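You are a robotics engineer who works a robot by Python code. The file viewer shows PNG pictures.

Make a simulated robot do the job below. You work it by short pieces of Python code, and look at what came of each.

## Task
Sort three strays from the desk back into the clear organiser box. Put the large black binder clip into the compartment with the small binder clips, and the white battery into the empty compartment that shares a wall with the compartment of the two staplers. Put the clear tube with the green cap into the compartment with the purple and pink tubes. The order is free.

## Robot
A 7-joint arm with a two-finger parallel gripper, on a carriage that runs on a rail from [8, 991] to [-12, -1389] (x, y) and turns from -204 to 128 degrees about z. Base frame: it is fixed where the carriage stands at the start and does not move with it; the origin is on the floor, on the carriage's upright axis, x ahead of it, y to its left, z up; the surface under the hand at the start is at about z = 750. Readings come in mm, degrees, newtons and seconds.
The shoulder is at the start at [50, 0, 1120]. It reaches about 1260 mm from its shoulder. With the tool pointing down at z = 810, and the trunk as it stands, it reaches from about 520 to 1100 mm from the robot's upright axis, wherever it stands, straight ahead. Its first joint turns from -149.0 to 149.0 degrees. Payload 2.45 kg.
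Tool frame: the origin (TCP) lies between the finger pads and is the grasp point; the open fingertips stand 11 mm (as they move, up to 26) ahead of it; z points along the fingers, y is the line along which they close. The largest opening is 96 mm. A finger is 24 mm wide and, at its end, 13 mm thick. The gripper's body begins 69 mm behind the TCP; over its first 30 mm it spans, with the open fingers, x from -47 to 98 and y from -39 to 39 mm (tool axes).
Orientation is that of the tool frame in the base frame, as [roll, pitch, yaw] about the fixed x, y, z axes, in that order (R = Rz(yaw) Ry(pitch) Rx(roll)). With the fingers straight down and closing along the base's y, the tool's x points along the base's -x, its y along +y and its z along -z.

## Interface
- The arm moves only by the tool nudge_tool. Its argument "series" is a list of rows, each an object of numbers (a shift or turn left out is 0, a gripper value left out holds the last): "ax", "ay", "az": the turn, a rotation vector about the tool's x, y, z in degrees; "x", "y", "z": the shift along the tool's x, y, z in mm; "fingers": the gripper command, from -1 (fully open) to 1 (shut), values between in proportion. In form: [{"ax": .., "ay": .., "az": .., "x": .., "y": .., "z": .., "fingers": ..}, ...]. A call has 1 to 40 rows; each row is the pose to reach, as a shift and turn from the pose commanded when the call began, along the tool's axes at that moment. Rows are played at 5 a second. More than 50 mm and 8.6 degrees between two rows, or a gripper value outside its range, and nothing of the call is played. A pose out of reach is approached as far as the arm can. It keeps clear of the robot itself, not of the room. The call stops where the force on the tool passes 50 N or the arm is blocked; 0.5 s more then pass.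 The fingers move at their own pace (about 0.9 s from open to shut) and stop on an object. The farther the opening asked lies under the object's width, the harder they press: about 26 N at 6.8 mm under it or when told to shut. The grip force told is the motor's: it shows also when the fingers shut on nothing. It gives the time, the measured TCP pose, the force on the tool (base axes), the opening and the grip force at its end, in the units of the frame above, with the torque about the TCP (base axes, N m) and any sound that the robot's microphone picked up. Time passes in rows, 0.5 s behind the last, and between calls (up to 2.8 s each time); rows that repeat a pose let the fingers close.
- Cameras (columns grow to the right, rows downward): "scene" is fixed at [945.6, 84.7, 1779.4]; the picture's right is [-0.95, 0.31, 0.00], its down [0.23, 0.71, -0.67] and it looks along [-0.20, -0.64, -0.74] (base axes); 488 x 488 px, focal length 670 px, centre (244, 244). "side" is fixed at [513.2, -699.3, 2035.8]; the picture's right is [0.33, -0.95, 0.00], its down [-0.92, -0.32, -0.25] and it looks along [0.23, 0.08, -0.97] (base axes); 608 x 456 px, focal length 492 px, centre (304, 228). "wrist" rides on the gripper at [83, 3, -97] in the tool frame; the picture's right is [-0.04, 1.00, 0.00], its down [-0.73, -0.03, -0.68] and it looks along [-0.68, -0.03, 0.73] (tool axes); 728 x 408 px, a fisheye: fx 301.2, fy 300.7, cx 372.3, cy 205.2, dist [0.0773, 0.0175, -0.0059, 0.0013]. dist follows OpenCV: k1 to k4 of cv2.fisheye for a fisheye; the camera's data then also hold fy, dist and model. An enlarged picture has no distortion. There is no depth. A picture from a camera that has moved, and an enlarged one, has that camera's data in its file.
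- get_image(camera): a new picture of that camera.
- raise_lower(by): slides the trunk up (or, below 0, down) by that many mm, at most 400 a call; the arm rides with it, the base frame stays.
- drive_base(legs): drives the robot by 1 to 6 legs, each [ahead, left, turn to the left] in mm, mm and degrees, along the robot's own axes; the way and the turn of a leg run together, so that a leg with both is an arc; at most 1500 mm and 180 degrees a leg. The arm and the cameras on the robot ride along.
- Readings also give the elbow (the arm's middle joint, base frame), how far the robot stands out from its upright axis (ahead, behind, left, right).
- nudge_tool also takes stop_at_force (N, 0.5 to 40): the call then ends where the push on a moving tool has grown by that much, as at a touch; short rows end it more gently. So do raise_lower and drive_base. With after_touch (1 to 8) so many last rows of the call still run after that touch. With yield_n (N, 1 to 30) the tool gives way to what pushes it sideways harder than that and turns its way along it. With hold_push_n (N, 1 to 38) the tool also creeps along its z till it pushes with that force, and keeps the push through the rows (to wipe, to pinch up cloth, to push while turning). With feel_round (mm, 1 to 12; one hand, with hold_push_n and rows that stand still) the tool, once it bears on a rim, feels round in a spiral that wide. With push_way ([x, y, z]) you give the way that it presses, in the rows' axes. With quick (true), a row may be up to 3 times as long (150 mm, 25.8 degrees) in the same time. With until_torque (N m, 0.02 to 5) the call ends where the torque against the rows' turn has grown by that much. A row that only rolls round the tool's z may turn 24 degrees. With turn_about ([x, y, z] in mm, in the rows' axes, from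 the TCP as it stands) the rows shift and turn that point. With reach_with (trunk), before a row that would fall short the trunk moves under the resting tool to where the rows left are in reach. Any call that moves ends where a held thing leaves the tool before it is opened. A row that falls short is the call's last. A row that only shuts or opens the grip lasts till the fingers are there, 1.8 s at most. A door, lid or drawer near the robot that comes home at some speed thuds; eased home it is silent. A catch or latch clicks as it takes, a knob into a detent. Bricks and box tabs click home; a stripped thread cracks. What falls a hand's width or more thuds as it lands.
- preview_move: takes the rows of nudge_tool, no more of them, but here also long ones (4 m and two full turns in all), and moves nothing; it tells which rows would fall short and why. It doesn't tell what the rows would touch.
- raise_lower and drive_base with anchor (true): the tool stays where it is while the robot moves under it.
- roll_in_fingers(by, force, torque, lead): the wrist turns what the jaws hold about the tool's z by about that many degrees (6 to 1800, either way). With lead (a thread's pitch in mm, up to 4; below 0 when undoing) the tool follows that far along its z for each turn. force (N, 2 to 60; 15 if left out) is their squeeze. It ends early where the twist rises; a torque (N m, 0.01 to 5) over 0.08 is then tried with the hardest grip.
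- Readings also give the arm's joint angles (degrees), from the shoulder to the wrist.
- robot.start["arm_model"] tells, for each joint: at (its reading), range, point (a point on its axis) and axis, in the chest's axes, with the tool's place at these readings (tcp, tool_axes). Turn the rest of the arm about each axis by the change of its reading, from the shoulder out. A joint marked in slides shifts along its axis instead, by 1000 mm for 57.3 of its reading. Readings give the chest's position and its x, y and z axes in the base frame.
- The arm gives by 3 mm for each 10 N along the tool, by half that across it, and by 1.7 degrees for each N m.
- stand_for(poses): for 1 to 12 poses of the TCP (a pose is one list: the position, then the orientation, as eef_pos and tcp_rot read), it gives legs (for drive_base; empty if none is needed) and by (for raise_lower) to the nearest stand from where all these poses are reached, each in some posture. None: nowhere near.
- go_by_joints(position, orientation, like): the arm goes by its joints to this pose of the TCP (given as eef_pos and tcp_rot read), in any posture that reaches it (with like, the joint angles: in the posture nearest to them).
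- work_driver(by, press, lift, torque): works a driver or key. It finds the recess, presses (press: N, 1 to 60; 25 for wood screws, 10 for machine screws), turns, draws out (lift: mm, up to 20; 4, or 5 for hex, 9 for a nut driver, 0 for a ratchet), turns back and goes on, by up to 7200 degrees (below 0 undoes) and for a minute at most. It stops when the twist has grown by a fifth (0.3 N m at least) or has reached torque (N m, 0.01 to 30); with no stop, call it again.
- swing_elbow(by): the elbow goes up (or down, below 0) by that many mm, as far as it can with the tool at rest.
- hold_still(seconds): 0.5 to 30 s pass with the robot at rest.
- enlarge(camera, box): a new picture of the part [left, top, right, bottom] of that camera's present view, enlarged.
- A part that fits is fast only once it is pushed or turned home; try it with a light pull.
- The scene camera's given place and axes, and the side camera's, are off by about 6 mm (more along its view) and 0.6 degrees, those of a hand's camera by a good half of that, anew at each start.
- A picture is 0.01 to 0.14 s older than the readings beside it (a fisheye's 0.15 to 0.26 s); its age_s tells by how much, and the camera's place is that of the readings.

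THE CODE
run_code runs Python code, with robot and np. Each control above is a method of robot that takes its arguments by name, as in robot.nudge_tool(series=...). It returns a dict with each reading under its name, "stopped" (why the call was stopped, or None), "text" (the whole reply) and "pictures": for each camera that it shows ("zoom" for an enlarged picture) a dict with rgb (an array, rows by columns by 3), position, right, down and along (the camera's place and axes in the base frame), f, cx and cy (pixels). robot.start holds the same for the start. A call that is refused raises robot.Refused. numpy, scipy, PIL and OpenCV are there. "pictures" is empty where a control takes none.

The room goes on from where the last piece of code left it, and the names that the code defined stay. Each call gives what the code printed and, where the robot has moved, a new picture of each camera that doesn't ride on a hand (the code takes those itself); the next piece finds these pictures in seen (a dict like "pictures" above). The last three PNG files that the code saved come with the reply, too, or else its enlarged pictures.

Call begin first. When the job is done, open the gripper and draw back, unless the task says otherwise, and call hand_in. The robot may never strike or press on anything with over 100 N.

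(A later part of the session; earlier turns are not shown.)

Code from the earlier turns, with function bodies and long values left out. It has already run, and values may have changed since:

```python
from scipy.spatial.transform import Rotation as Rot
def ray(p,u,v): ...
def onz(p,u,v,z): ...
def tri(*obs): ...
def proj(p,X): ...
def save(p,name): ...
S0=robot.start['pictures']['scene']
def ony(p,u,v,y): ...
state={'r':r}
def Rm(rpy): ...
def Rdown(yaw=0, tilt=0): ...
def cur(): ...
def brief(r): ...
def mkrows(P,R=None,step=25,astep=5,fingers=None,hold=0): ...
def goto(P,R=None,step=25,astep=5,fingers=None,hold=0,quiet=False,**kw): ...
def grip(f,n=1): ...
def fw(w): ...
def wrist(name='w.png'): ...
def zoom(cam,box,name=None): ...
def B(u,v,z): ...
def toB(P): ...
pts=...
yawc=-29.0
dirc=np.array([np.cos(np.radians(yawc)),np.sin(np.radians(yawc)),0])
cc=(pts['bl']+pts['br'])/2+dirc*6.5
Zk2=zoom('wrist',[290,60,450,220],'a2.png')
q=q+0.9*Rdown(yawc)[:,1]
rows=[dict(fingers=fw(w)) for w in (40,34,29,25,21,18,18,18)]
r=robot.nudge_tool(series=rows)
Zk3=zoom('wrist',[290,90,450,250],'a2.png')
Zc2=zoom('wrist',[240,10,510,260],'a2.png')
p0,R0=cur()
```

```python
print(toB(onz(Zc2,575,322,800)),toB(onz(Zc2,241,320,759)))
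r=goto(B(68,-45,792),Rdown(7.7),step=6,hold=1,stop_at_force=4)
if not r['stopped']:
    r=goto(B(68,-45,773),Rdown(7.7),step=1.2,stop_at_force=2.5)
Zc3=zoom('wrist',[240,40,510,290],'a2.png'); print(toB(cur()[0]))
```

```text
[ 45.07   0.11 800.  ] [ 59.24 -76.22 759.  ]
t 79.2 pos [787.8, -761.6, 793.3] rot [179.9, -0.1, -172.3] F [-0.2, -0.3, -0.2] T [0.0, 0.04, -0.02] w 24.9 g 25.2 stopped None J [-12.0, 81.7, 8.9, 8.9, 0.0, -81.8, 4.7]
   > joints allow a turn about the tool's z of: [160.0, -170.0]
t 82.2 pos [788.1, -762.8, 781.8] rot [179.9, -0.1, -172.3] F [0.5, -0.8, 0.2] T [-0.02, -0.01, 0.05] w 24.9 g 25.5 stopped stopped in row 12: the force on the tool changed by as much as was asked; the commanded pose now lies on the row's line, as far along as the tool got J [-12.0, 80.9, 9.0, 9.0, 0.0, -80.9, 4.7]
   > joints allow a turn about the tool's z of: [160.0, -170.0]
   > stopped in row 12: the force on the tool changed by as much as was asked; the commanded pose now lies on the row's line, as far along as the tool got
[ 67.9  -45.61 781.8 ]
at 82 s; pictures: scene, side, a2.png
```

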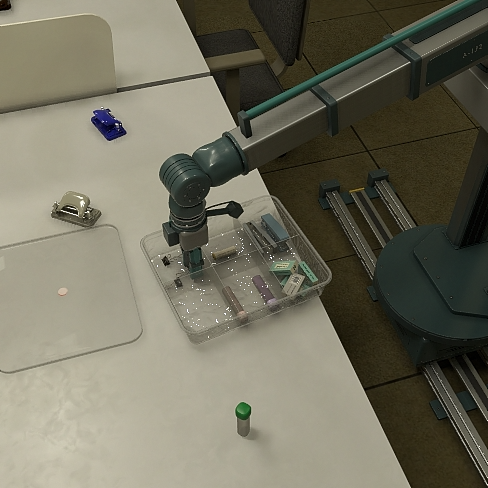

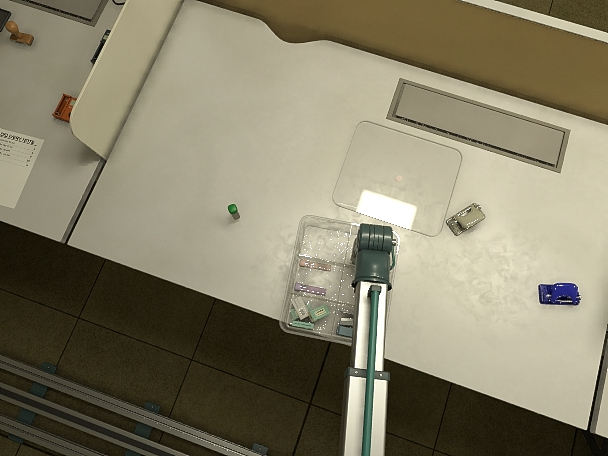

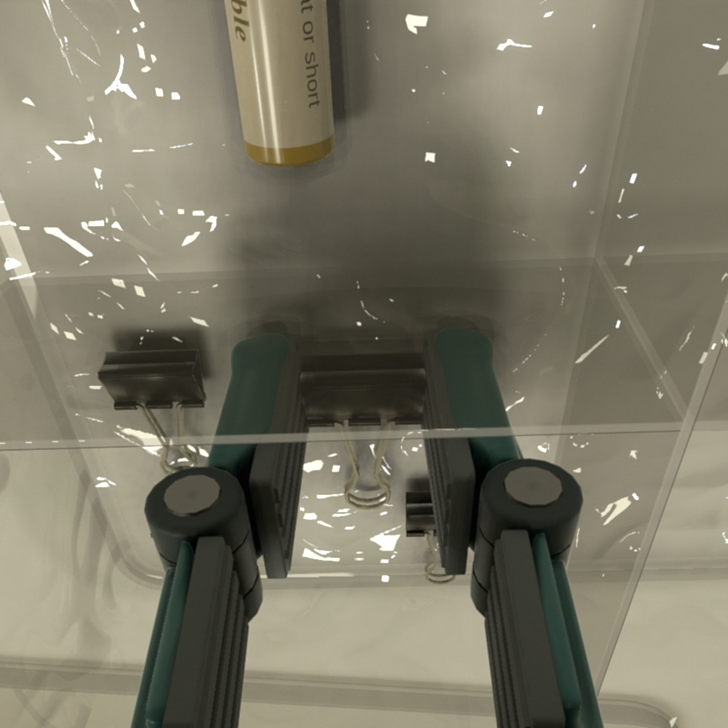

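```python
for i in range(4):
    r=robot.nudge_tool(series=[dict(z=1.0)]*4); state['r']=r
    print(r['eef_pos'],r['ft_force'],r.get('mean force'),r['torque'],r['width'])
    if r.get('mean force',r['ft_force'])[2]>1.2: break
Zc3=zoom('wrist',[240,40,510,290],'a2.png')
```

```text
[788.2, -761.2, 781.4] [0.1, -1.5, 1.9] [-0.35, -0.86, 2.32] [-0.02, 0.0, -0.04] 24.9
at 83 s; pictures: scene, side, a2.png
```

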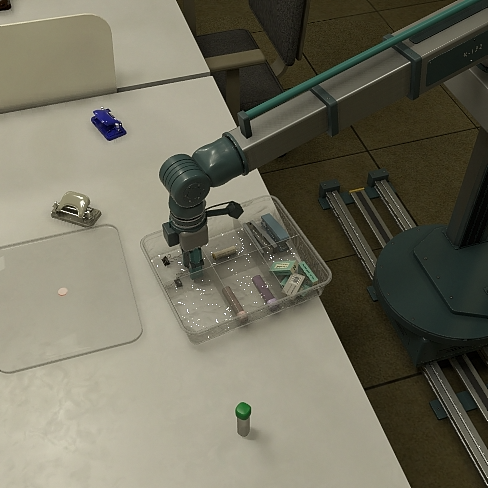

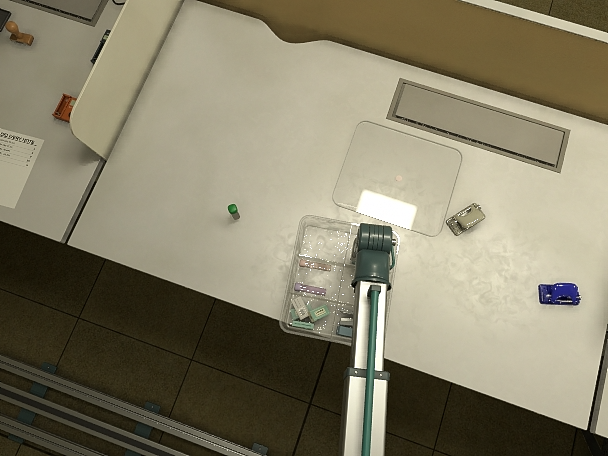

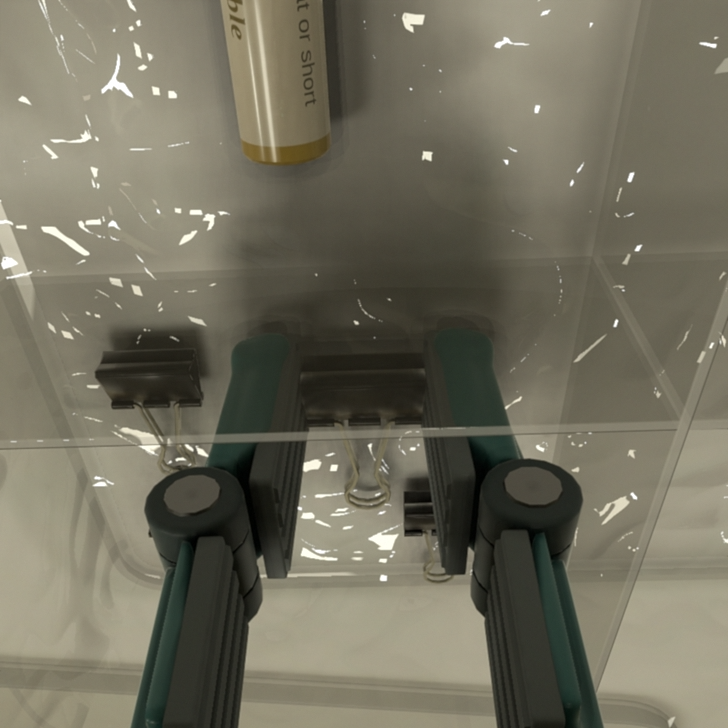

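```python
rows=[dict(z=-0.5,fingers=fw(w)) for w in (22,26,29,32,32,32)]
r=robot.nudge_tool(series=rows); state['r']=r; brief(r)
r=robot.nudge_tool(series=[dict(z=-float(z)) for z in (4,10,18,28,40,55,70,85,100)]); state['r']=r; brief(r)
Zc4=zoom('wrist',[270,10,480,200],'a1.png')
goto(B(-4,62,880),Rdown(7.7),step=20,fingers=fw(80),hold=2)
Zt=zoom('wrist',[260,0,500,200],'a2.png')
```

```text
t 84.6 pos [788.4, -761.7, 780.1] rot [180.0, -0.1, -172.3] F [1.0, 0.3, 0.0] T [0.01, 0.02, 0.05] w 31.9 g 0.0 stopped None J [-12.0, 80.8, 9.0, 9.0, -0.1, -80.8, 4.7]
   > mean force: [0.21, -0.11, 0.19]
   > joints allow a turn about the tool's z of: [160.0, -170.0]
t 86.9 pos [786.2, -761.3, 880.0] rot [180.0, -0.1, -172.3] F [-0.6, 0.5, 0.5] T [-0.04, 0.02, -0.02] w 31.9 g 0.1 stopped None J [-12.1, 88.2, 8.7, 8.7, -0.1, -88.2, 4.8]
   > joints allow a turn about the tool's z of: [160.0, -170.0]
t 88.9 pos [705.7, -666.8, 880.2] rot [180.0, 0.0, -172.3] F [-0.4, 0.0, 0.2] T [-0.01, -0.01, -0.02] w 79.5 g 0.0 stopped None J [-21.0, 88.1, 7.2, 7.2, -0.1, -88.0, 13.7]
   > mean force: [-0.23, 0.32, 0.13]
   > joints allow a turn about the tool's z of: [150.0, -180.0]
at 89 s; pictures: scene, side, a1.png, a2.png
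```

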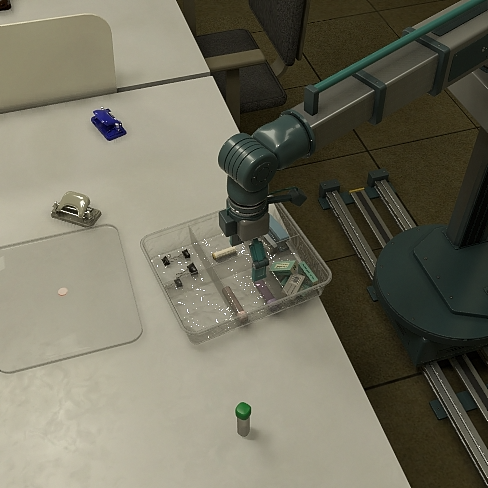

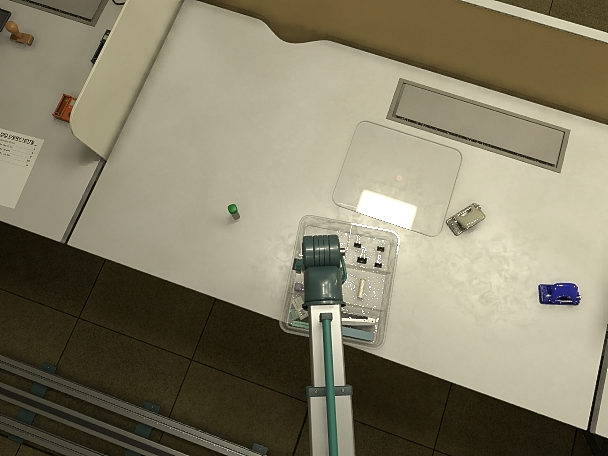

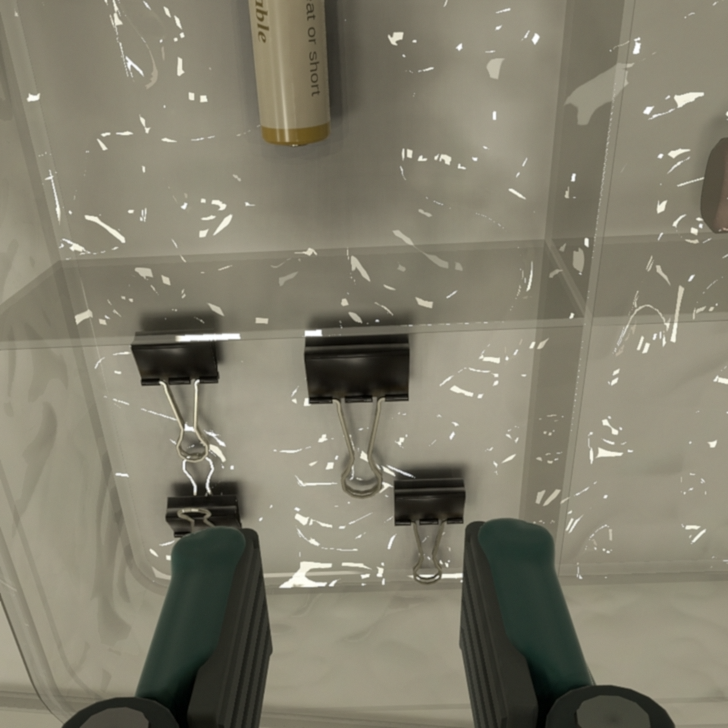

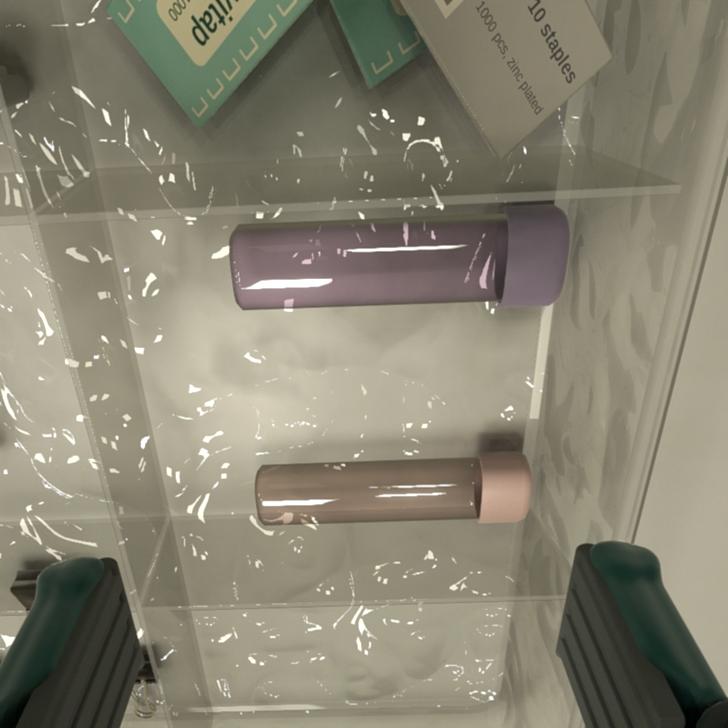

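```python
for n,uv,zz in [('purple near edge L',(240,225),763),('purple far edge L',(243,309),763),('purple far edge R',(497,301),763),('purple cap far',(540,305),764),('purple cap near',(540,204),764),('purple end',(231,266),763),('purple cap end',(570,250),764),
 ('pink near L',(265,465),761),('pink far L',(265,525),761),('pink near R',(474,458),761),('pink cap near',(505,452),762),('pink cap far',(505,522),762),('pink end',(255,495),761),('pink cap end',(531,487),762),
 ('floor nl',(100,170),752),('floor nr',(577,146),752),('floor fl',(168,516),752),('floor fr',(528,510),752),('top nl',(35,213),800),('top nr',(682,187),800),('top fl',(138,607),800),('top fr',(570,596),800)]:
    print(n,toB(onz(Zt,*uv,zz)))
goto([700,-750,920],Rdown(0),step=20)
r=robot.drive_base(legs=[[3,370,0]]); state['r']=r; brief(r); print(r['robot x, y, heading'])
goto([730,-404,900],Rdown(0),step=20,fingers=-1,hold=2)
Wt=wrist(); G1=zoom('wrist',[300,90,450,240],'a2.png')
```

```text
purple near edge L [-42.14  36.78 763.  ]
purple far edge L [-22.99  35.08 763.  ]
purple far edge R [-22.2  100.97 763.  ]
purple cap far [-21.07 111.97 764.  ]
purple cap near [-43.75 108.9  764.  ]
purple end [-33.23  33.35 763.  ]
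purple cap end [-33.56 117.64 764.  ]
pink near L [ 21.95  35.87 761.  ]
pink far L [ 42.62  33.65 761.  ]
pink near R [ 22.26  98.74 761.  ]
pink cap near [ 20.22 107.62 762.  ]
pink cap far [ 44.05 110.11 762.  ]
pink end [ 31.85  31.69 761.  ]
pink cap end [ 32.05 116.79 762.  ]
floor nl [-53.1    2.59 752.  ]
floor nr [-53.11 118.76 752.  ]
floor fl [ 43.31   0.71 752.  ]
floor fr [ 45.93 119.38 752.  ]
top nl [-53.64   0.75 800.  ]
top nr [-52.74 128.42 800.  ]
top fl [ 44.5   -0.22 800.  ]
top fr [ 45.6 122.6 800. ]
t 90.5 pos [698.3, -750.2, 918.1] rot [179.8, 0.1, 180.0] F [0.3, 0.1, 0.3] T [-0.03, 0.01, -0.02] w 79.5 g 0.0 stopped None J [-14.5, 91.3, 6.3, 6.3, 0.2, -91.2, 14.8]
   > joints allow a turn about the tool's z of: [150.0, -180.0]
t 93.1 pos [702.1, -381.9, 918.5] rot [179.9, 0.1, 180.0] F [-0.1, 0.1, -0.2] T [0.02, 0.0, -0.01] w 79.5 g 0.0 stopped None J [-14.5, 91.3, 6.3, 6.3, 0.1, -91.2, 14.8]
[-6.7, -556.3, 0.1]
t 94.2 pos [730.3, -402.8, 902.0] rot [179.8, 0.0, 180.0] F [-0.9, 0.3, 0.1] T [-0.03, -0.01, 0.0] w 95.7 g 0.0 stopped None J [-12.2, 89.8, 6.9, 6.9, 0.2, -89.8, 12.5]
   > mean force: [-0.05, -0.25, -0.2]
   > joints allow a turn about the tool's z of: [160.0, -180.0]
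at 94 s; pictures: scene, side, w.png, a2.png
```

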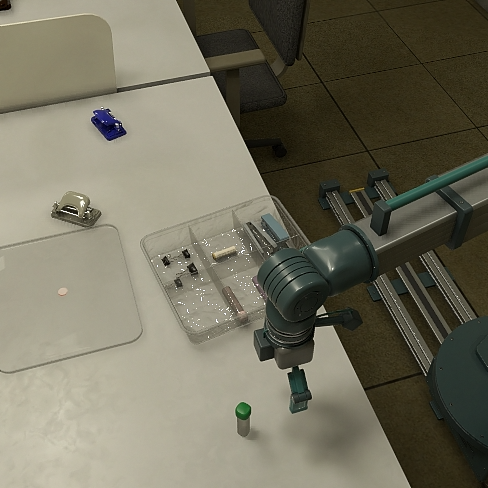

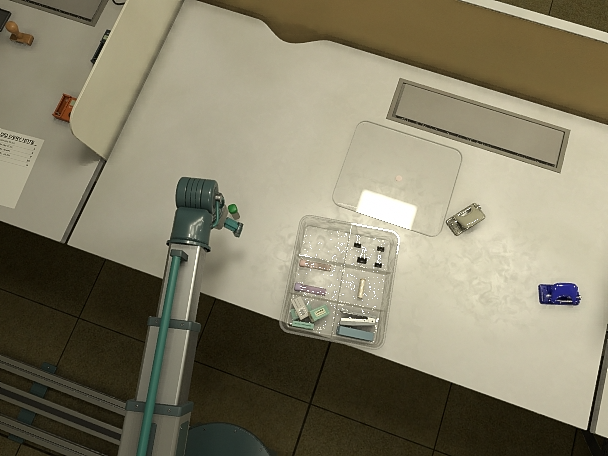

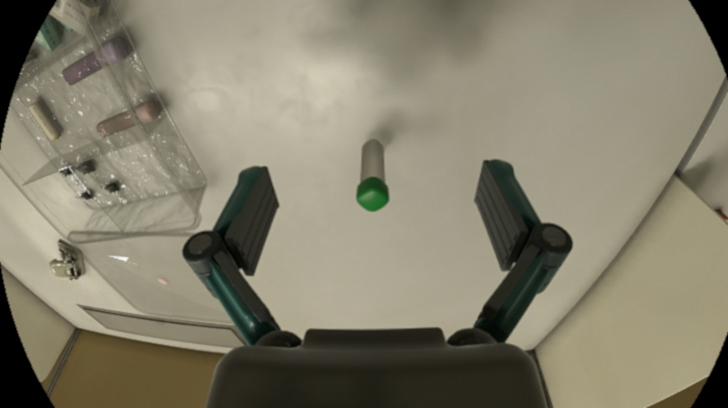

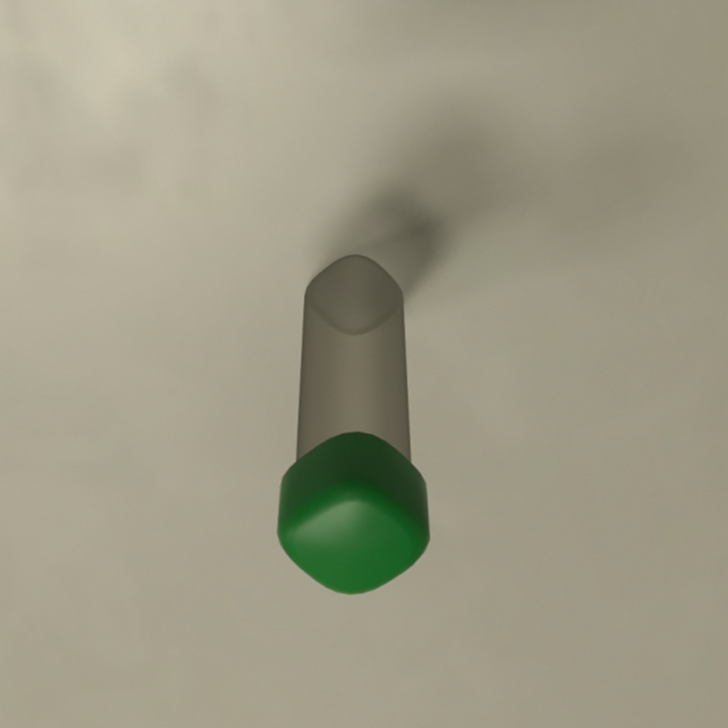

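```python
cs=[onz(G1,*uv,750.5) for uv in [(355,255),(305,295),(355,334),(403,296)]]
for x in cs: print(x)
tb=np.mean(cs,0); print('base',tb,np.linalg.norm(cs[0]-cs[2]),np.linalg.norm(cs[1]-cs[3]),np.degrees(np.arctan2(*(cs[2]-cs[0])[[1,0]])),np.degrees(np.arctan2(*(cs[3]-cs[1])[[1,0]])))
for zz in (815,820,825,830): print(zz,onz(G1,354,537,zz),onz(G1,278,532,zz),onz(G1,430,537,zz))
def Rt(az,beta):  # fingers point toward azimuth az, tilted beta from straight down (camera on the lower side for beta>0)
    return Rdown(az)@Rot.from_euler('y',-beta,degrees=True).as_matrix()
print(Rt(45,45))
def rpy(R): return [float(x) for x in Rot.from_matrix(R).as_euler('xyz',degrees=True)]
print(robot.preview_move(series=mkrows([750,-448,860],Rt(45,45)))['text'])
print(robot.stand_for(poses=[[783,-415,794]+rpy(Rt(45,45)),[790,-400,777]+rpy(Rt(97.7,-45)),[790,-430,777]+rpy(Rdown(97.7)),list(B(0,17,777))+rpy(Rdown(97.7))])['text'])
```

```text
[ 789.91 -405.67  750.5 ]
[ 798.79 -416.33  750.5 ]
[ 808.74 -406.4   750.5 ]
[ 799.89 -396.14  750.5 ]
base [ 799.33 -406.14  750.5 ] 18.840730689757322 20.224806436165835 -2.2250977434715122 86.89223453170278
815 [ 808.53 -406.86  815.  ] [ 806.78 -420.19  815.  ] [ 809.11 -393.45  815.  ]
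820 [ 804.07 -406.71  820.  ] [ 802.36 -419.67  820.  ] [ 804.63 -393.66  820.  ]
825 [ 799.61 -406.55  825.  ] [ 797.95 -419.15  825.  ] [ 800.15 -393.87  825.  ]
830 [ 795.15 -406.4   830.  ] [ 793.54 -418.63  830.  ] [ 795.68 -394.08  830.  ]
[[-0.5  -0.71  0.5 ]
 [-0.5   0.71  0.5 ]
 [-0.71  0.   -0.71]]
every row is in reach
legs: []
by: 0.0
at 94 s; pictures: scene, side
```

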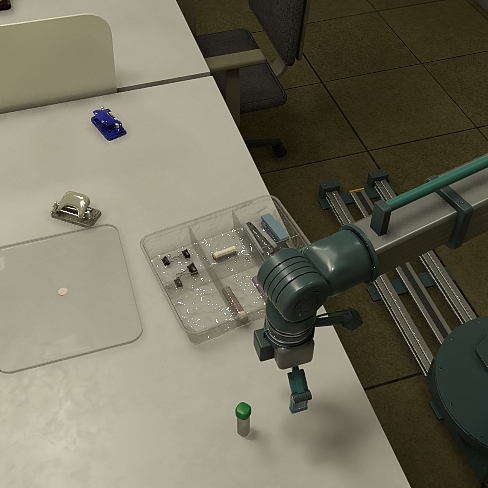

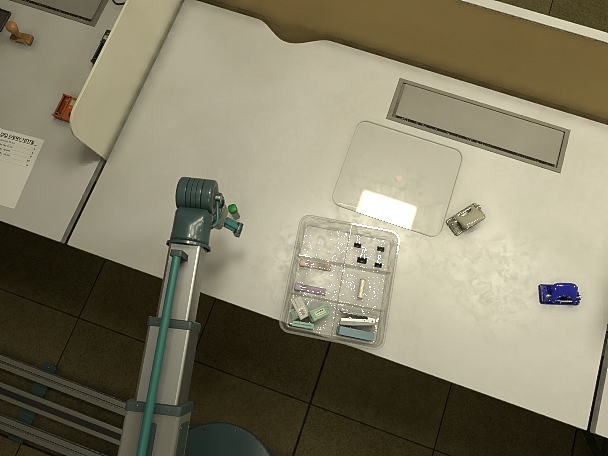

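```python
az=42.3; hv=np.array([np.cos(np.radians(az)),np.sin(np.radians(az)),0]); Rg=Rt(az,45)
tg=np.array([tb[0],tb[1],794])-16*hv
goto(tg-95*Rg[:,2],Rg,step=15,astep=4,fingers=fw(50),hold=2)
Wg=wrist(); G2=zoom('wrist',[270,60,470,260],'a2.png')
print(proj(G2,[tb[0],tb[1],750]),proj(G2,[tb[0],tb[1],827]))
```

```text
t 98.0 pos [738.2, -462.5, 859.9] rot [-179.7, 45.1, -137.4] F [-0.1, 0.4, -0.2] T [-0.04, 0.04, 0.04] w 49.7 g 0.0 stopped None J [1.3, 79.6, 3.7, 3.7, 38.7, -50.5, -60.8]
   > mean force: [-0.29, 0.0, 0.45]
   > joints allow a turn about the tool's z of: [230.0, -110.0]
[374.24  25.93] [382.99 376.01]
at 98 s; pictures: scene, side, w.png, a2.png
```

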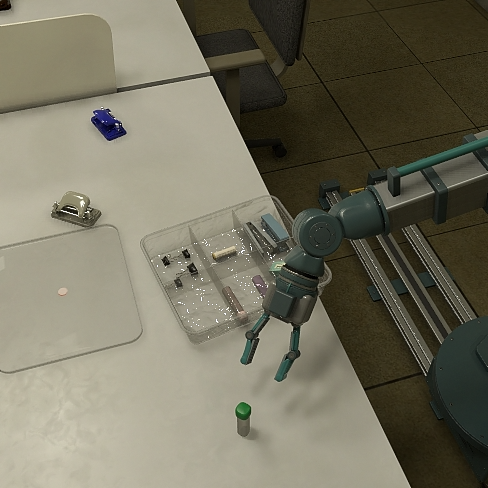

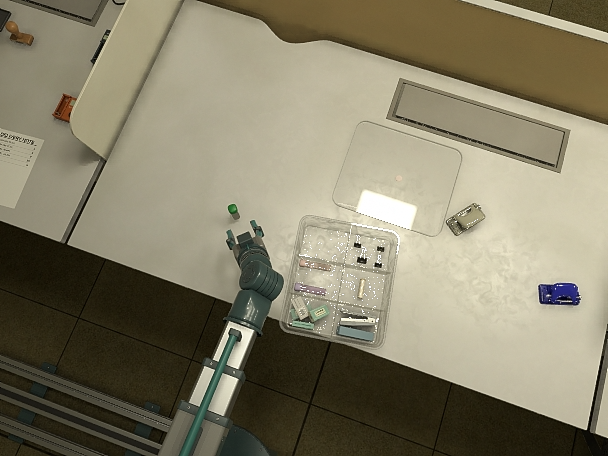

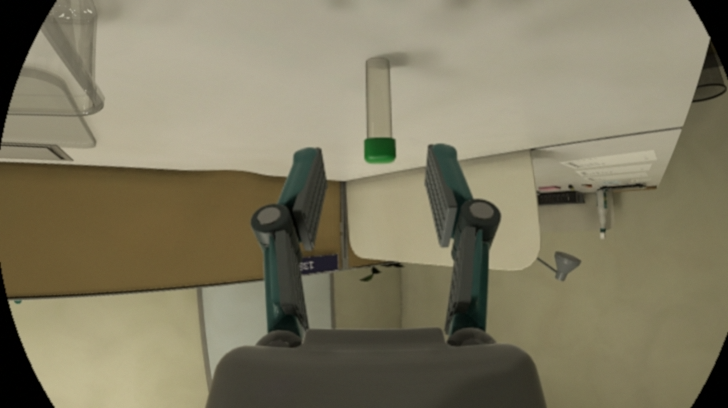

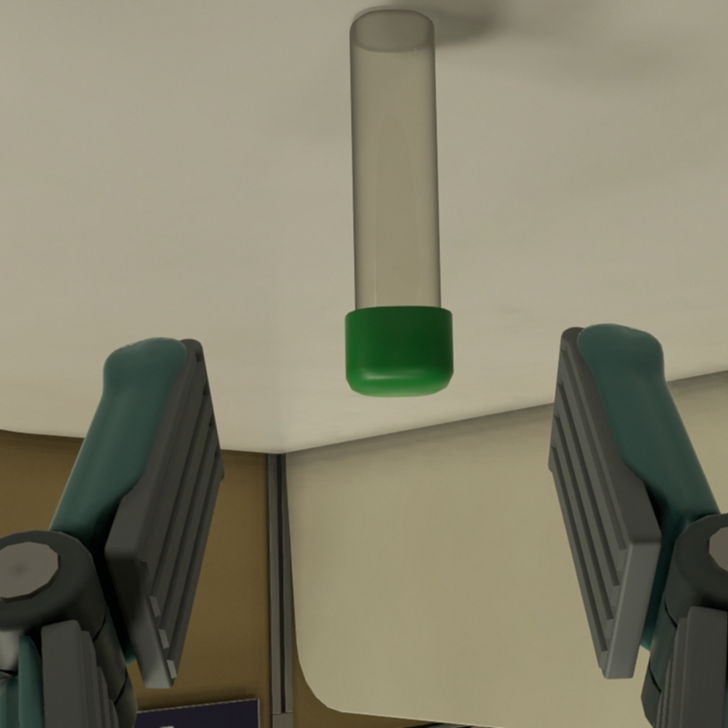

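```python
print(tri((G1,354.5,295),(G2,392,30)),tri((G1,354,540),(G2,400,386)),onz(G2,392,30,750))
tb2=tri((G1,354.5,295),(G2,392,30))[0]
tb2=(tb2+onz(G2,392,30,750))/2; print(tb2)
tg=np.array([tb2[0],tb2[1],794])-16*hv+0.9*Rg[:,1]
goto(tg-40*Rg[:,2],Rg,step=8,hold=2,stop_at_force=4)
Wg=wrist(); G3=zoom('wrist',[250,20,500,270],'a2.png')
print(proj(G3,[tb2[0],tb2[1],750]),proj(G3,[tb2[0],tb2[1],828]))
```

```text
(array([ 796.14, -405.45,  753.03]), [1.4, 1.4]) (array([ 794.82, -406.08,  830.29]), [0.6, 0.6]) [ 798.17 -401.96  750.  ]
[ 797.16 -403.71  751.51]
t 100.7 pos [763.4, -433.2, 822.3] rot [179.7, 44.6, -137.9] F [1.5, -0.6, -0.2] T [0.0, 0.0, 0.01] w 49.7 g 0.1 stopped None J [-1.5, 76.7, 4.6, 4.6, 38.9, -47.0, -60.0]
   > mean force: [-0.13, 0.19, -0.13]
   > joints allow a turn about the tool's z of: [230.0, -110.0]
[350.89 230.54] [361.79 560.57]
at 101 s; pictures: scene, side, w.png, a2.png
```

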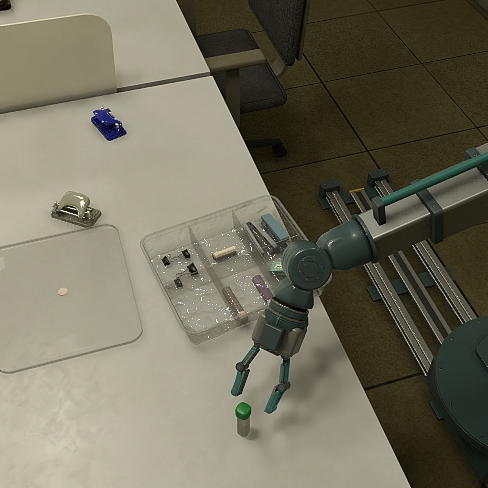

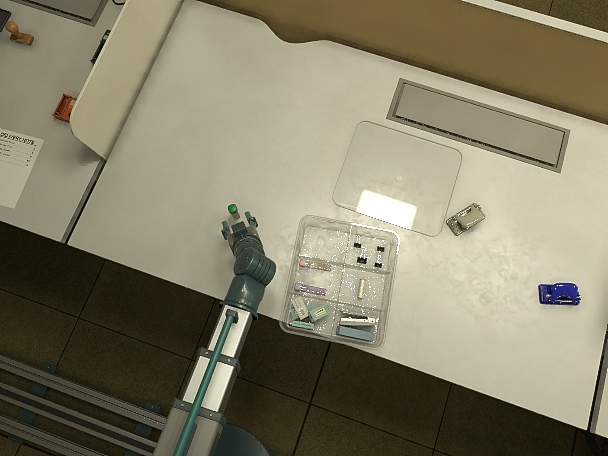

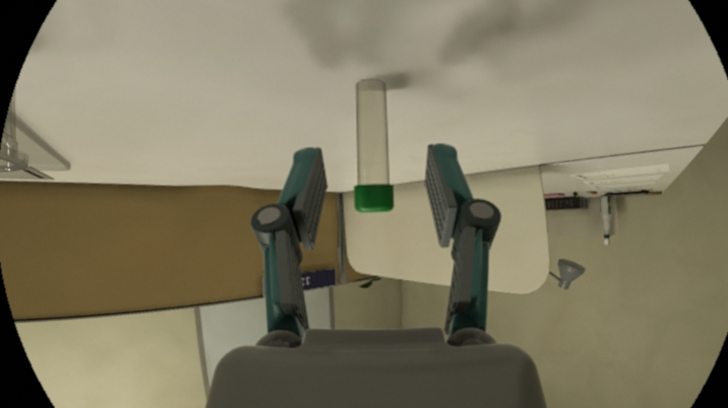

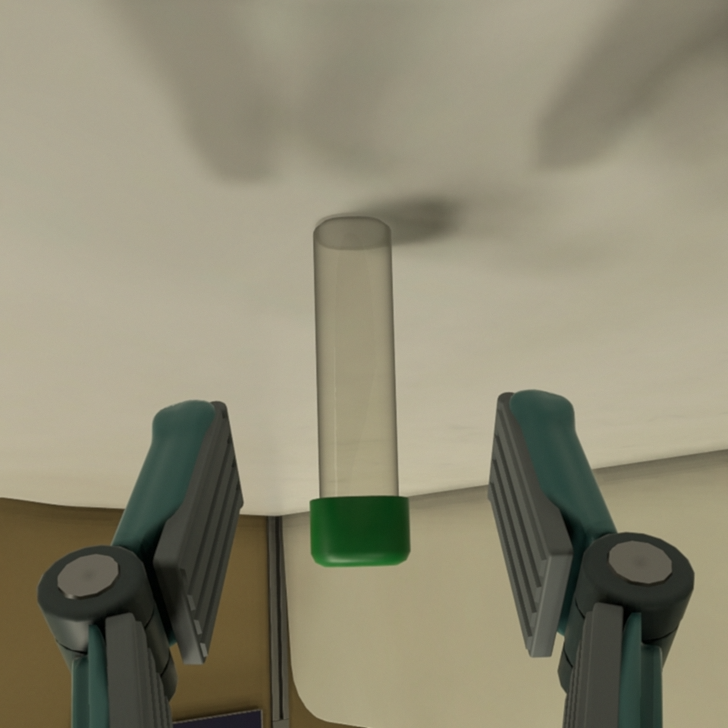

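```python
print(tri((G2,392,30),(G3,352,233),(G1,354.5,295)))
goto(tg,Rg,step=5,hold=2,stop_at_force=4)
G4=zoom('wrist',[250,60,500,310],'a2.png')
print(tg,proj(G4,[tb2[0],tb2[1],750]),proj(G4,[tb2[0],tb2[1],828]))
```

```text
(array([ 796.12, -405.16,  752.3 ]), [1.0, 1.0, 1.9])
t 103.1 pos [783.9, -411.4, 793.8] rot [-179.6, 45.1, -137.6] F [0.5, 0.8, -0.3] T [0.01, -0.02, -0.02] w 49.7 g 0.1 stopped None J [-3.3, 74.5, 5.4, 5.4, 39.5, -43.8, -60.4]
   > mean force: [0.26, 0.13, 0.07]
   > joints allow a turn about the tool's z of: [230.0, -110.0]
[ 784.72 -413.81  794.  ] [335.42 173.52] [345.29 591.24]
at 103 s; pictures: scene, side, a2.png
```

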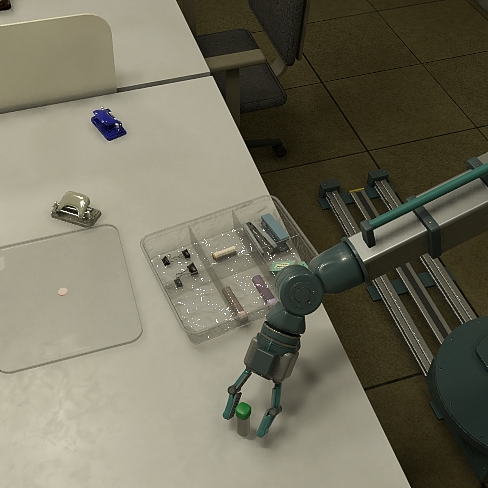

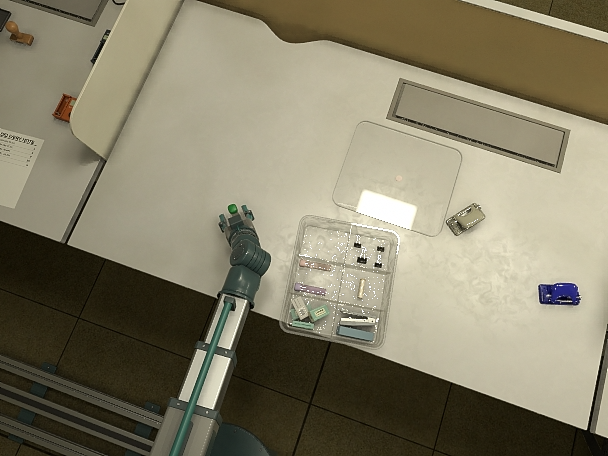

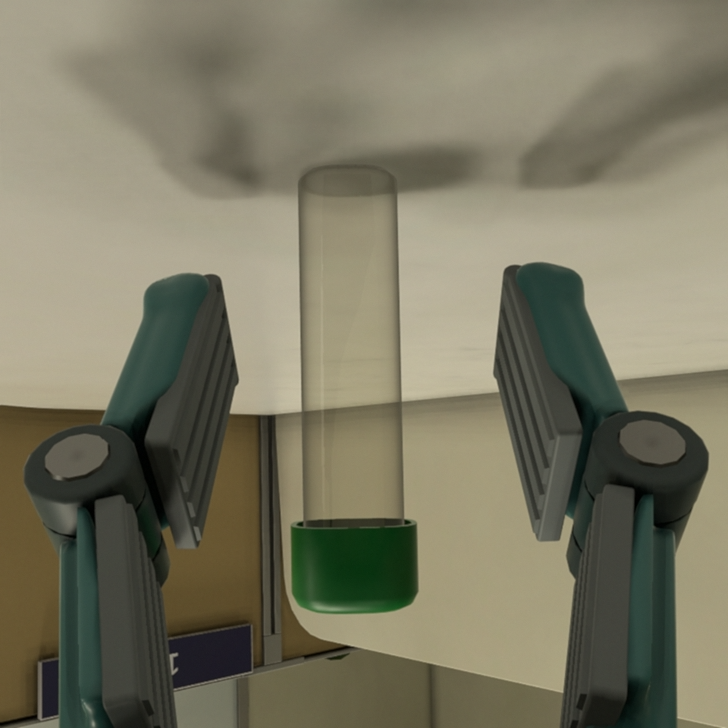

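```python
p0,R0=cur(); t4=tri((G2,392,30),(G3,352,233),(G4,348,181),(G1,354.5,295))[0]; print(t4,(t4-p0)@hv,(onz(G4,348,181,750)-p0)@hv)
r=robot.nudge_tool(series=[dict(y=-1.4),dict(y=-2.7),dict(y=-2.7,fingers=fw(40)),dict(y=-2.7,fingers=fw(30)),dict(y=-2.7,fingers=fw(30))]); state['r']=r; brief(r)
G5=zoom('wrist',[250,60,500,310],'a1.png')
```

```text
[ 795.45 -404.77  752.45] 13.002910928177918 19.16375382932122
t 104.6 pos [786.0, -415.8, 793.2] rot [-179.6, 45.1, -137.6] F [0.4, -0.1, 0.8] T [-0.01, 0.02, 0.01] w 30.1 g 0.0 stopped None J [-3.1, 74.6, 5.5, 5.5, 39.5, -43.9, -60.6]
   > mean force: [0.13, -0.04, 0.11]
   > joints allow a turn about the tool's z of: [230.0, -110.0]
at 105 s; pictures: scene, side, a1.png
```

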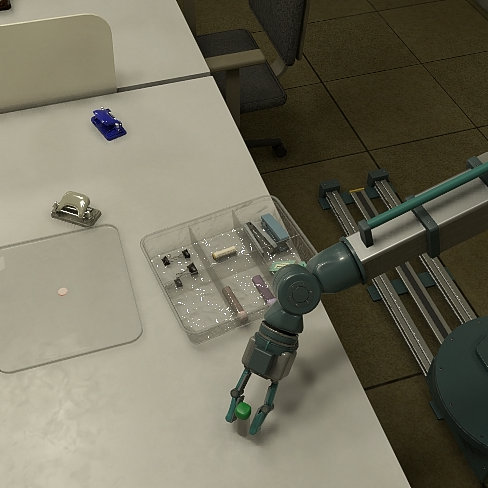

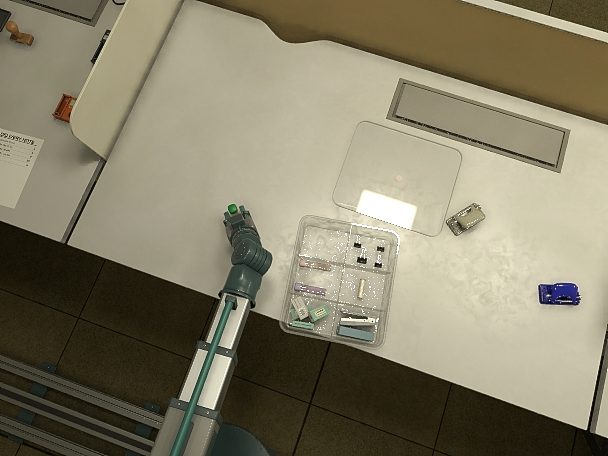

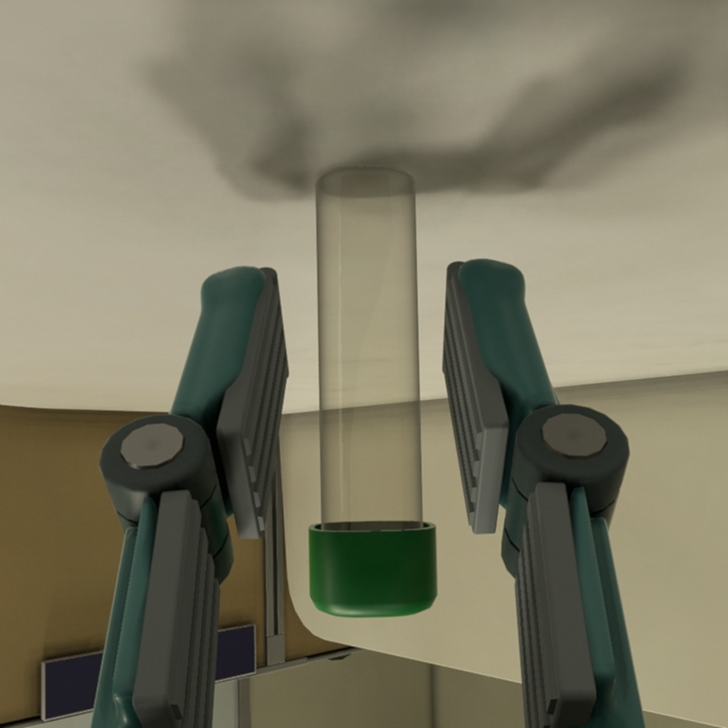

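```python
d=Rg.T@(-1.5*hv)
rows=[dict(x=float(d[0]),y=0.4,z=float(d[2]),fingers=fw(w)) for w in (30,26,22,19,16,13.5,13.5,13.5,13.5)]
r=robot.nudge_tool(series=rows); state['r']=r; brief(r)
G6=zoom('wrist',[250,60,500,310],'a1.png')
pg,Rgm=cur()
if r['width']>15:
    goto(pg+[0,0,35],Rg,step=6,hold=1)
    G7=zoom('wrist',[250,60,500,310],'a2.png')
```

```text
t 106.7 pos [785.2, -415.8, 792.6] rot [-179.6, 45.1, -137.6] F [-0.7, 0.2, 0.0] T [0.04, 0.02, 0.0] w 18.5 g 16.9 stopped None J [-3.0, 74.5, 5.5, 5.5, 39.6, -43.9, -60.7]
   > mean force: [-0.38, 0.17, 0.03]
   > joints allow a turn about the tool's z of: [230.0, -110.0]
t 108.6 pos [786.1, -415.6, 829.0] rot [179.7, 45.1, -137.9] F [0.0, -0.3, 0.0] T [0.01, -0.03, 0.02] w 18.5 g 16.3 stopped None J [-3.0, 77.6, 5.2, 5.2, 38.1, -46.6, -58.0]
   > joints allow a turn about the tool's z of: [230.0, -110.0]
at 109 s; pictures: scene, side, a1.png, a2.png
```

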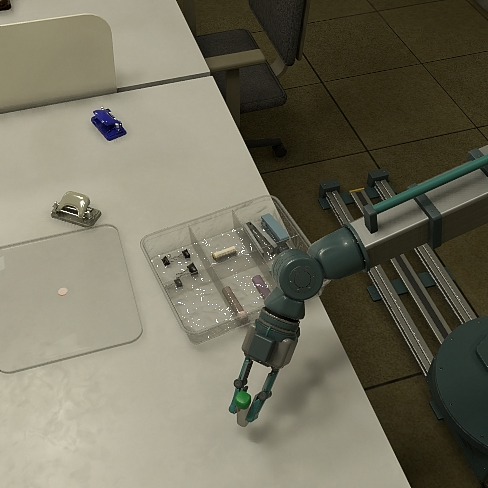

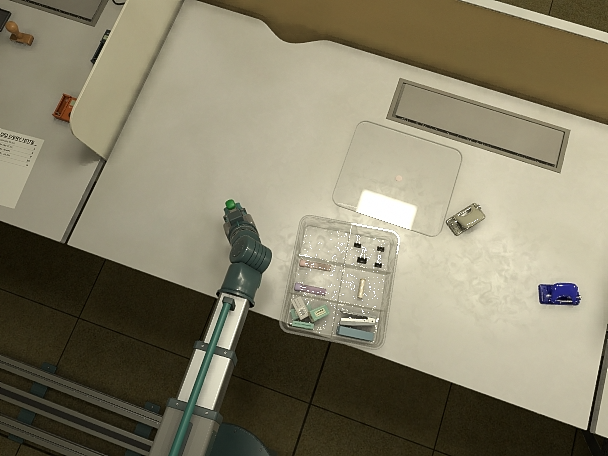

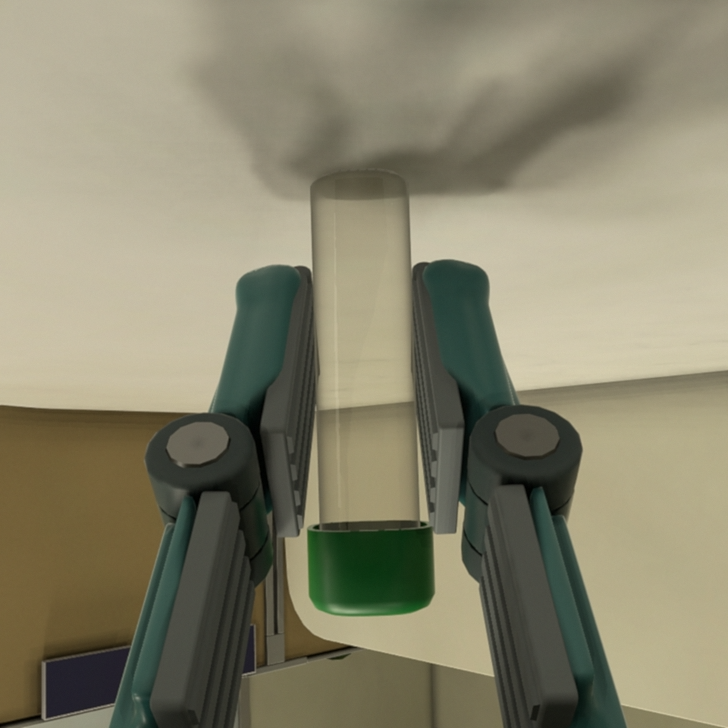

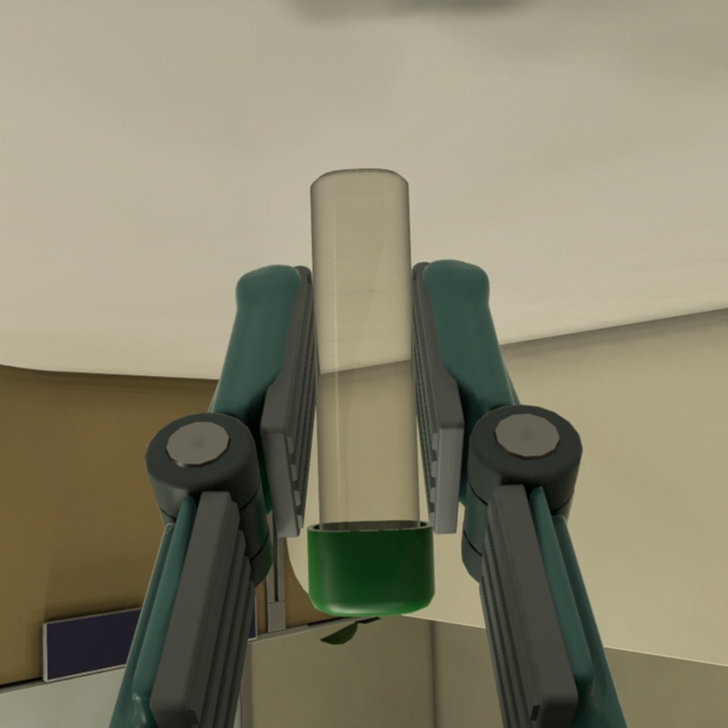

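```python
rows=mkrows([770,-410,860],Rt(70,0),step=10,astep=4); print(robot.preview_move(series=rows)['text'])
goto([770,-410,860],Rt(70,0),step=10,astep=4)
rows=mkrows([770,-410,840],Rt(97.7,-45),step=10,astep=4); pv=robot.preview_move(series=rows)['text']; print(pv)
if 'every row is in reach' in pv:
    goto([770,-410,840],Rt(97.7,-45),step=10,astep=4,hold=1)
G8=zoom('wrist',[250,60,500,310],'a2.png')
uv=proj(S0,[770,-410,830]); zoom('scene',[uv[0]-60,uv[1]-70,uv[0]+60,min(488,uv[1]+50)],'a1.png');
```

```text
every row is in reach
t 111.9 pos [769.0, -411.3, 861.3] rot [180.0, -0.3, -109.9] F [-1.0, -0.5, -1.4] T [-0.02, 0.0, 0.01] w 18.5 g 16.9 stopped None J [-11.0, 86.7, 8.0, 8.0, -0.2, -86.8, -58.8]
   > joints allow a turn about the tool's z of: [230.0, -110.0]
every row is in reach
t 115.3 pos [770.0, -410.0, 838.9] rot [-179.6, -44.8, -82.4] F [0.4, 0.6, 0.5] T [0.04, 0.02, 0.02] w 18.5 g 17.0 stopped None J [-22.6, 80.5, 9.0, 9.0, -43.1, -93.5, -72.4]
   > joints allow a turn about the tool's z of: [240.0, -100.0]
at 115 s; pictures: scene, side, a2.png, a1.png
```

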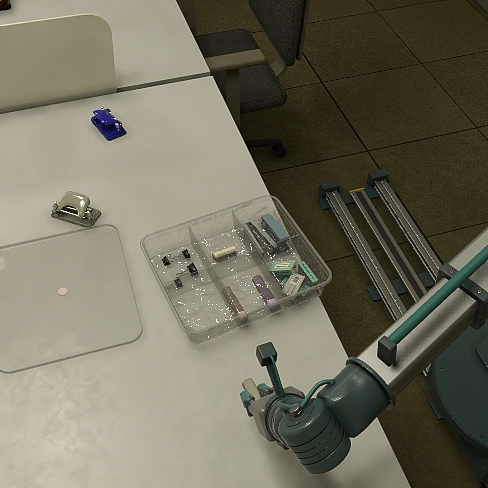

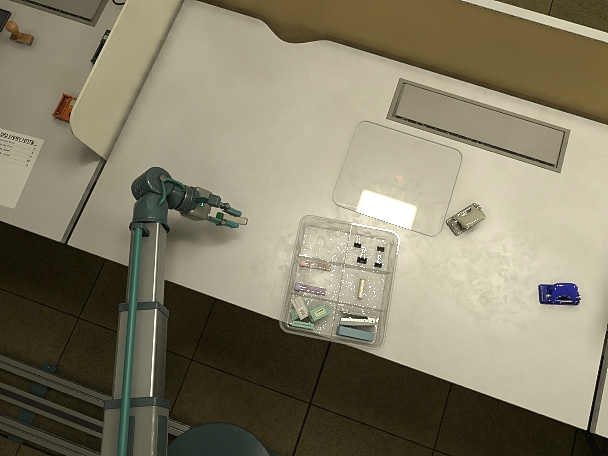

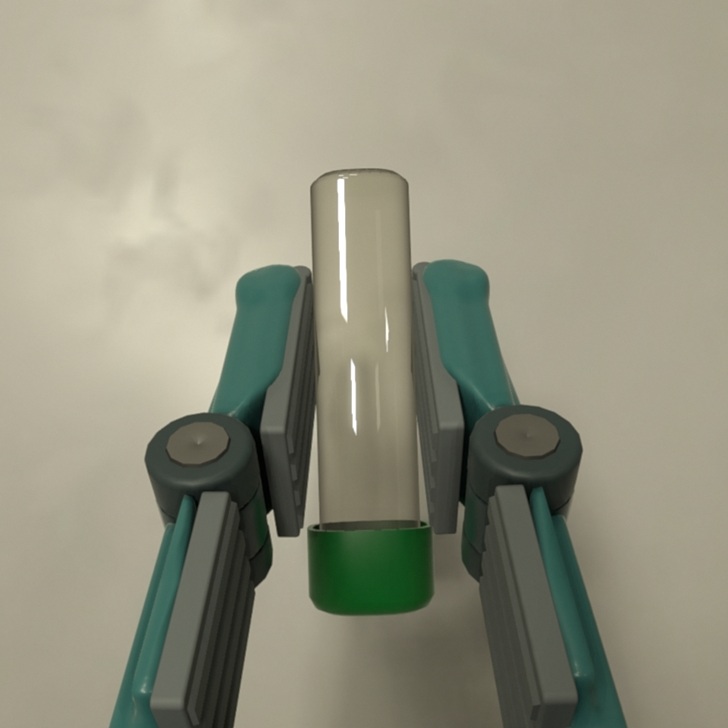

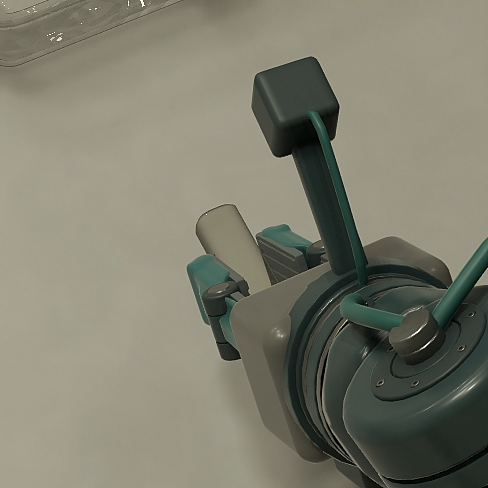

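```python
Rl=Rt(97.7,-45)
r=goto([770,-410,788],Rl,step=6,hold=1,stop_at_force=4)
if not r['stopped']:
    r=goto([770,-410,770],Rl,step=1.2,stop_at_force=2.5)
G9=zoom('wrist',[250,60,500,310],'a2.png')
```

```text
t 117.9 pos [769.3, -409.0, 787.9] rot [179.7, -44.7, -82.4] F [0.8, 1.0, 0.1] T [-0.02, 0.02, -0.02] w 18.5 g 16.9 stopped None J [-22.5, 76.9, 9.3, 9.3, -42.6, -91.3, -70.0]
   > joints allow a turn about the tool's z of: [240.0, -100.0]
t 120.8 pos [769.8, -409.2, 776.8] rot [179.9, -45.0, -82.1] F [0.4, -0.7, 0.3] T [0.01, 0.0, -0.02] w 18.5 g 17.1 stopped stopped in row 12: the force on the tool changed by as much as was asked; the commanded pose now lies on the row's line, as far along as the tool got J [-22.7, 76.0, 9.4, 9.4, -43.1, -90.5, -69.6]
   > joints allow a turn about the tool's z of: [240.0, -100.0]
   > stopped in row 12: the force on the tool changed by as much as was asked; the commanded pose now lies on the row's line, as far along as the tool got
at 121 s; pictures: scene, side, a2.png
```

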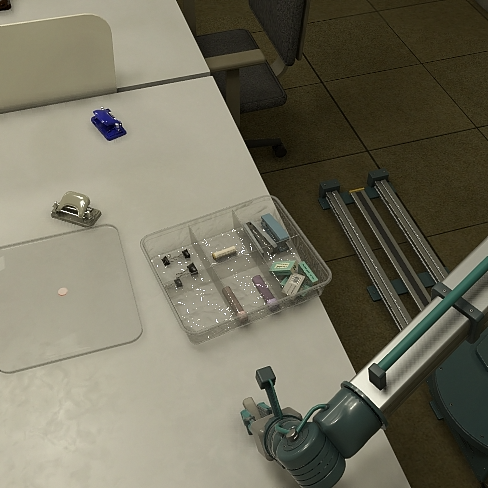

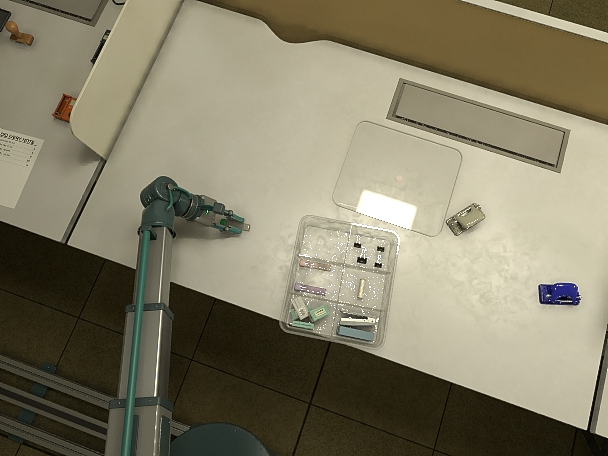

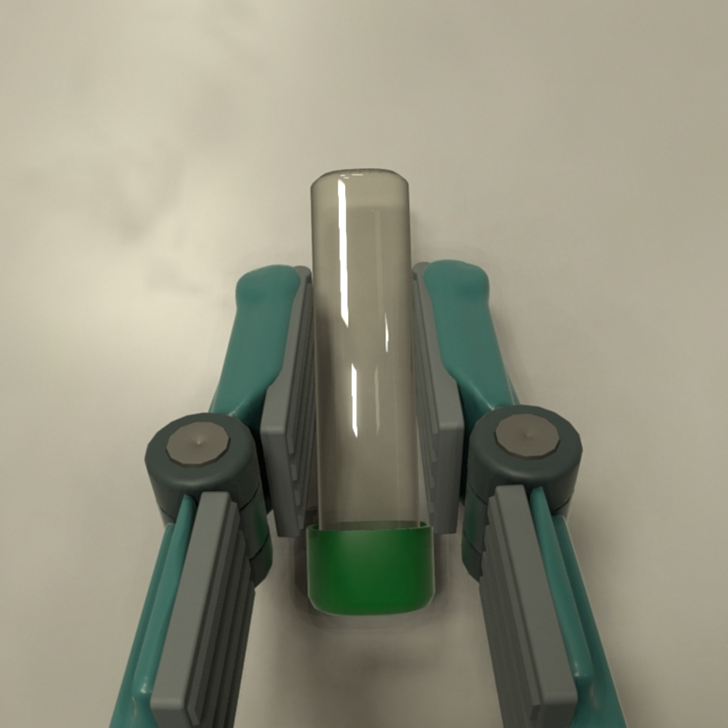

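```python
rows=[dict(fingers=fw(w)) for w in (17,20,24,30,38,44,44,44)]
r=robot.nudge_tool(series=rows); state['r']=r; brief(r)
H0=zoom('wrist',[250,60,500,310],'a1.png')
p0,_=cur()
goto(p0+[0,0,60],Rl,step=8)
goto([772,-440,840],Rdown(97.7),step=10,astep=4,hold=2)
H1=zoom('wrist',[270,40,470,240],'a2.png')
```

```text
t 123.2 pos [769.7, -410.8, 777.3] rot [179.9, -45.0, -82.1] F [0.0, -0.6, 0.6] T [0.02, 0.02, 0.01] w 43.7 g 0.3 stopped None J [-22.6, 76.0, 9.4, 9.4, -43.2, -90.5, -69.6]
   > mean force: [-0.08, 0.07, 0.27]
   > joints allow a turn about the tool's z of: [240.0, -100.0]
t 125.3 pos [770.4, -410.2, 835.4] rot [179.9, -45.0, -82.1] F [0.4, -0.8, 0.0] T [-0.03, -0.03, -0.02] w 43.7 g 0.1 stopped None J [-22.5, 80.3, 9.0, 9.0, -43.2, -93.6, -72.6]
   > joints allow a turn about the tool's z of: [240.0, -100.0]
t 128.3 pos [771.9, -439.9, 841.5] rot [-180.0, -0.3, -82.3] F [0.2, -0.2, 0.3] T [0.0, 0.0, -0.01] w 43.7 g 0.0 stopped None J [-8.8, 85.2, 7.9, 7.9, -0.3, -85.1, -88.6]
   > mean force: [-0.18, -0.15, 0.02]
   > joints allow a turn about the tool's z of: [260.0, -80.0]
at 128 s; pictures: scene, side, a1.png, a2.png
```

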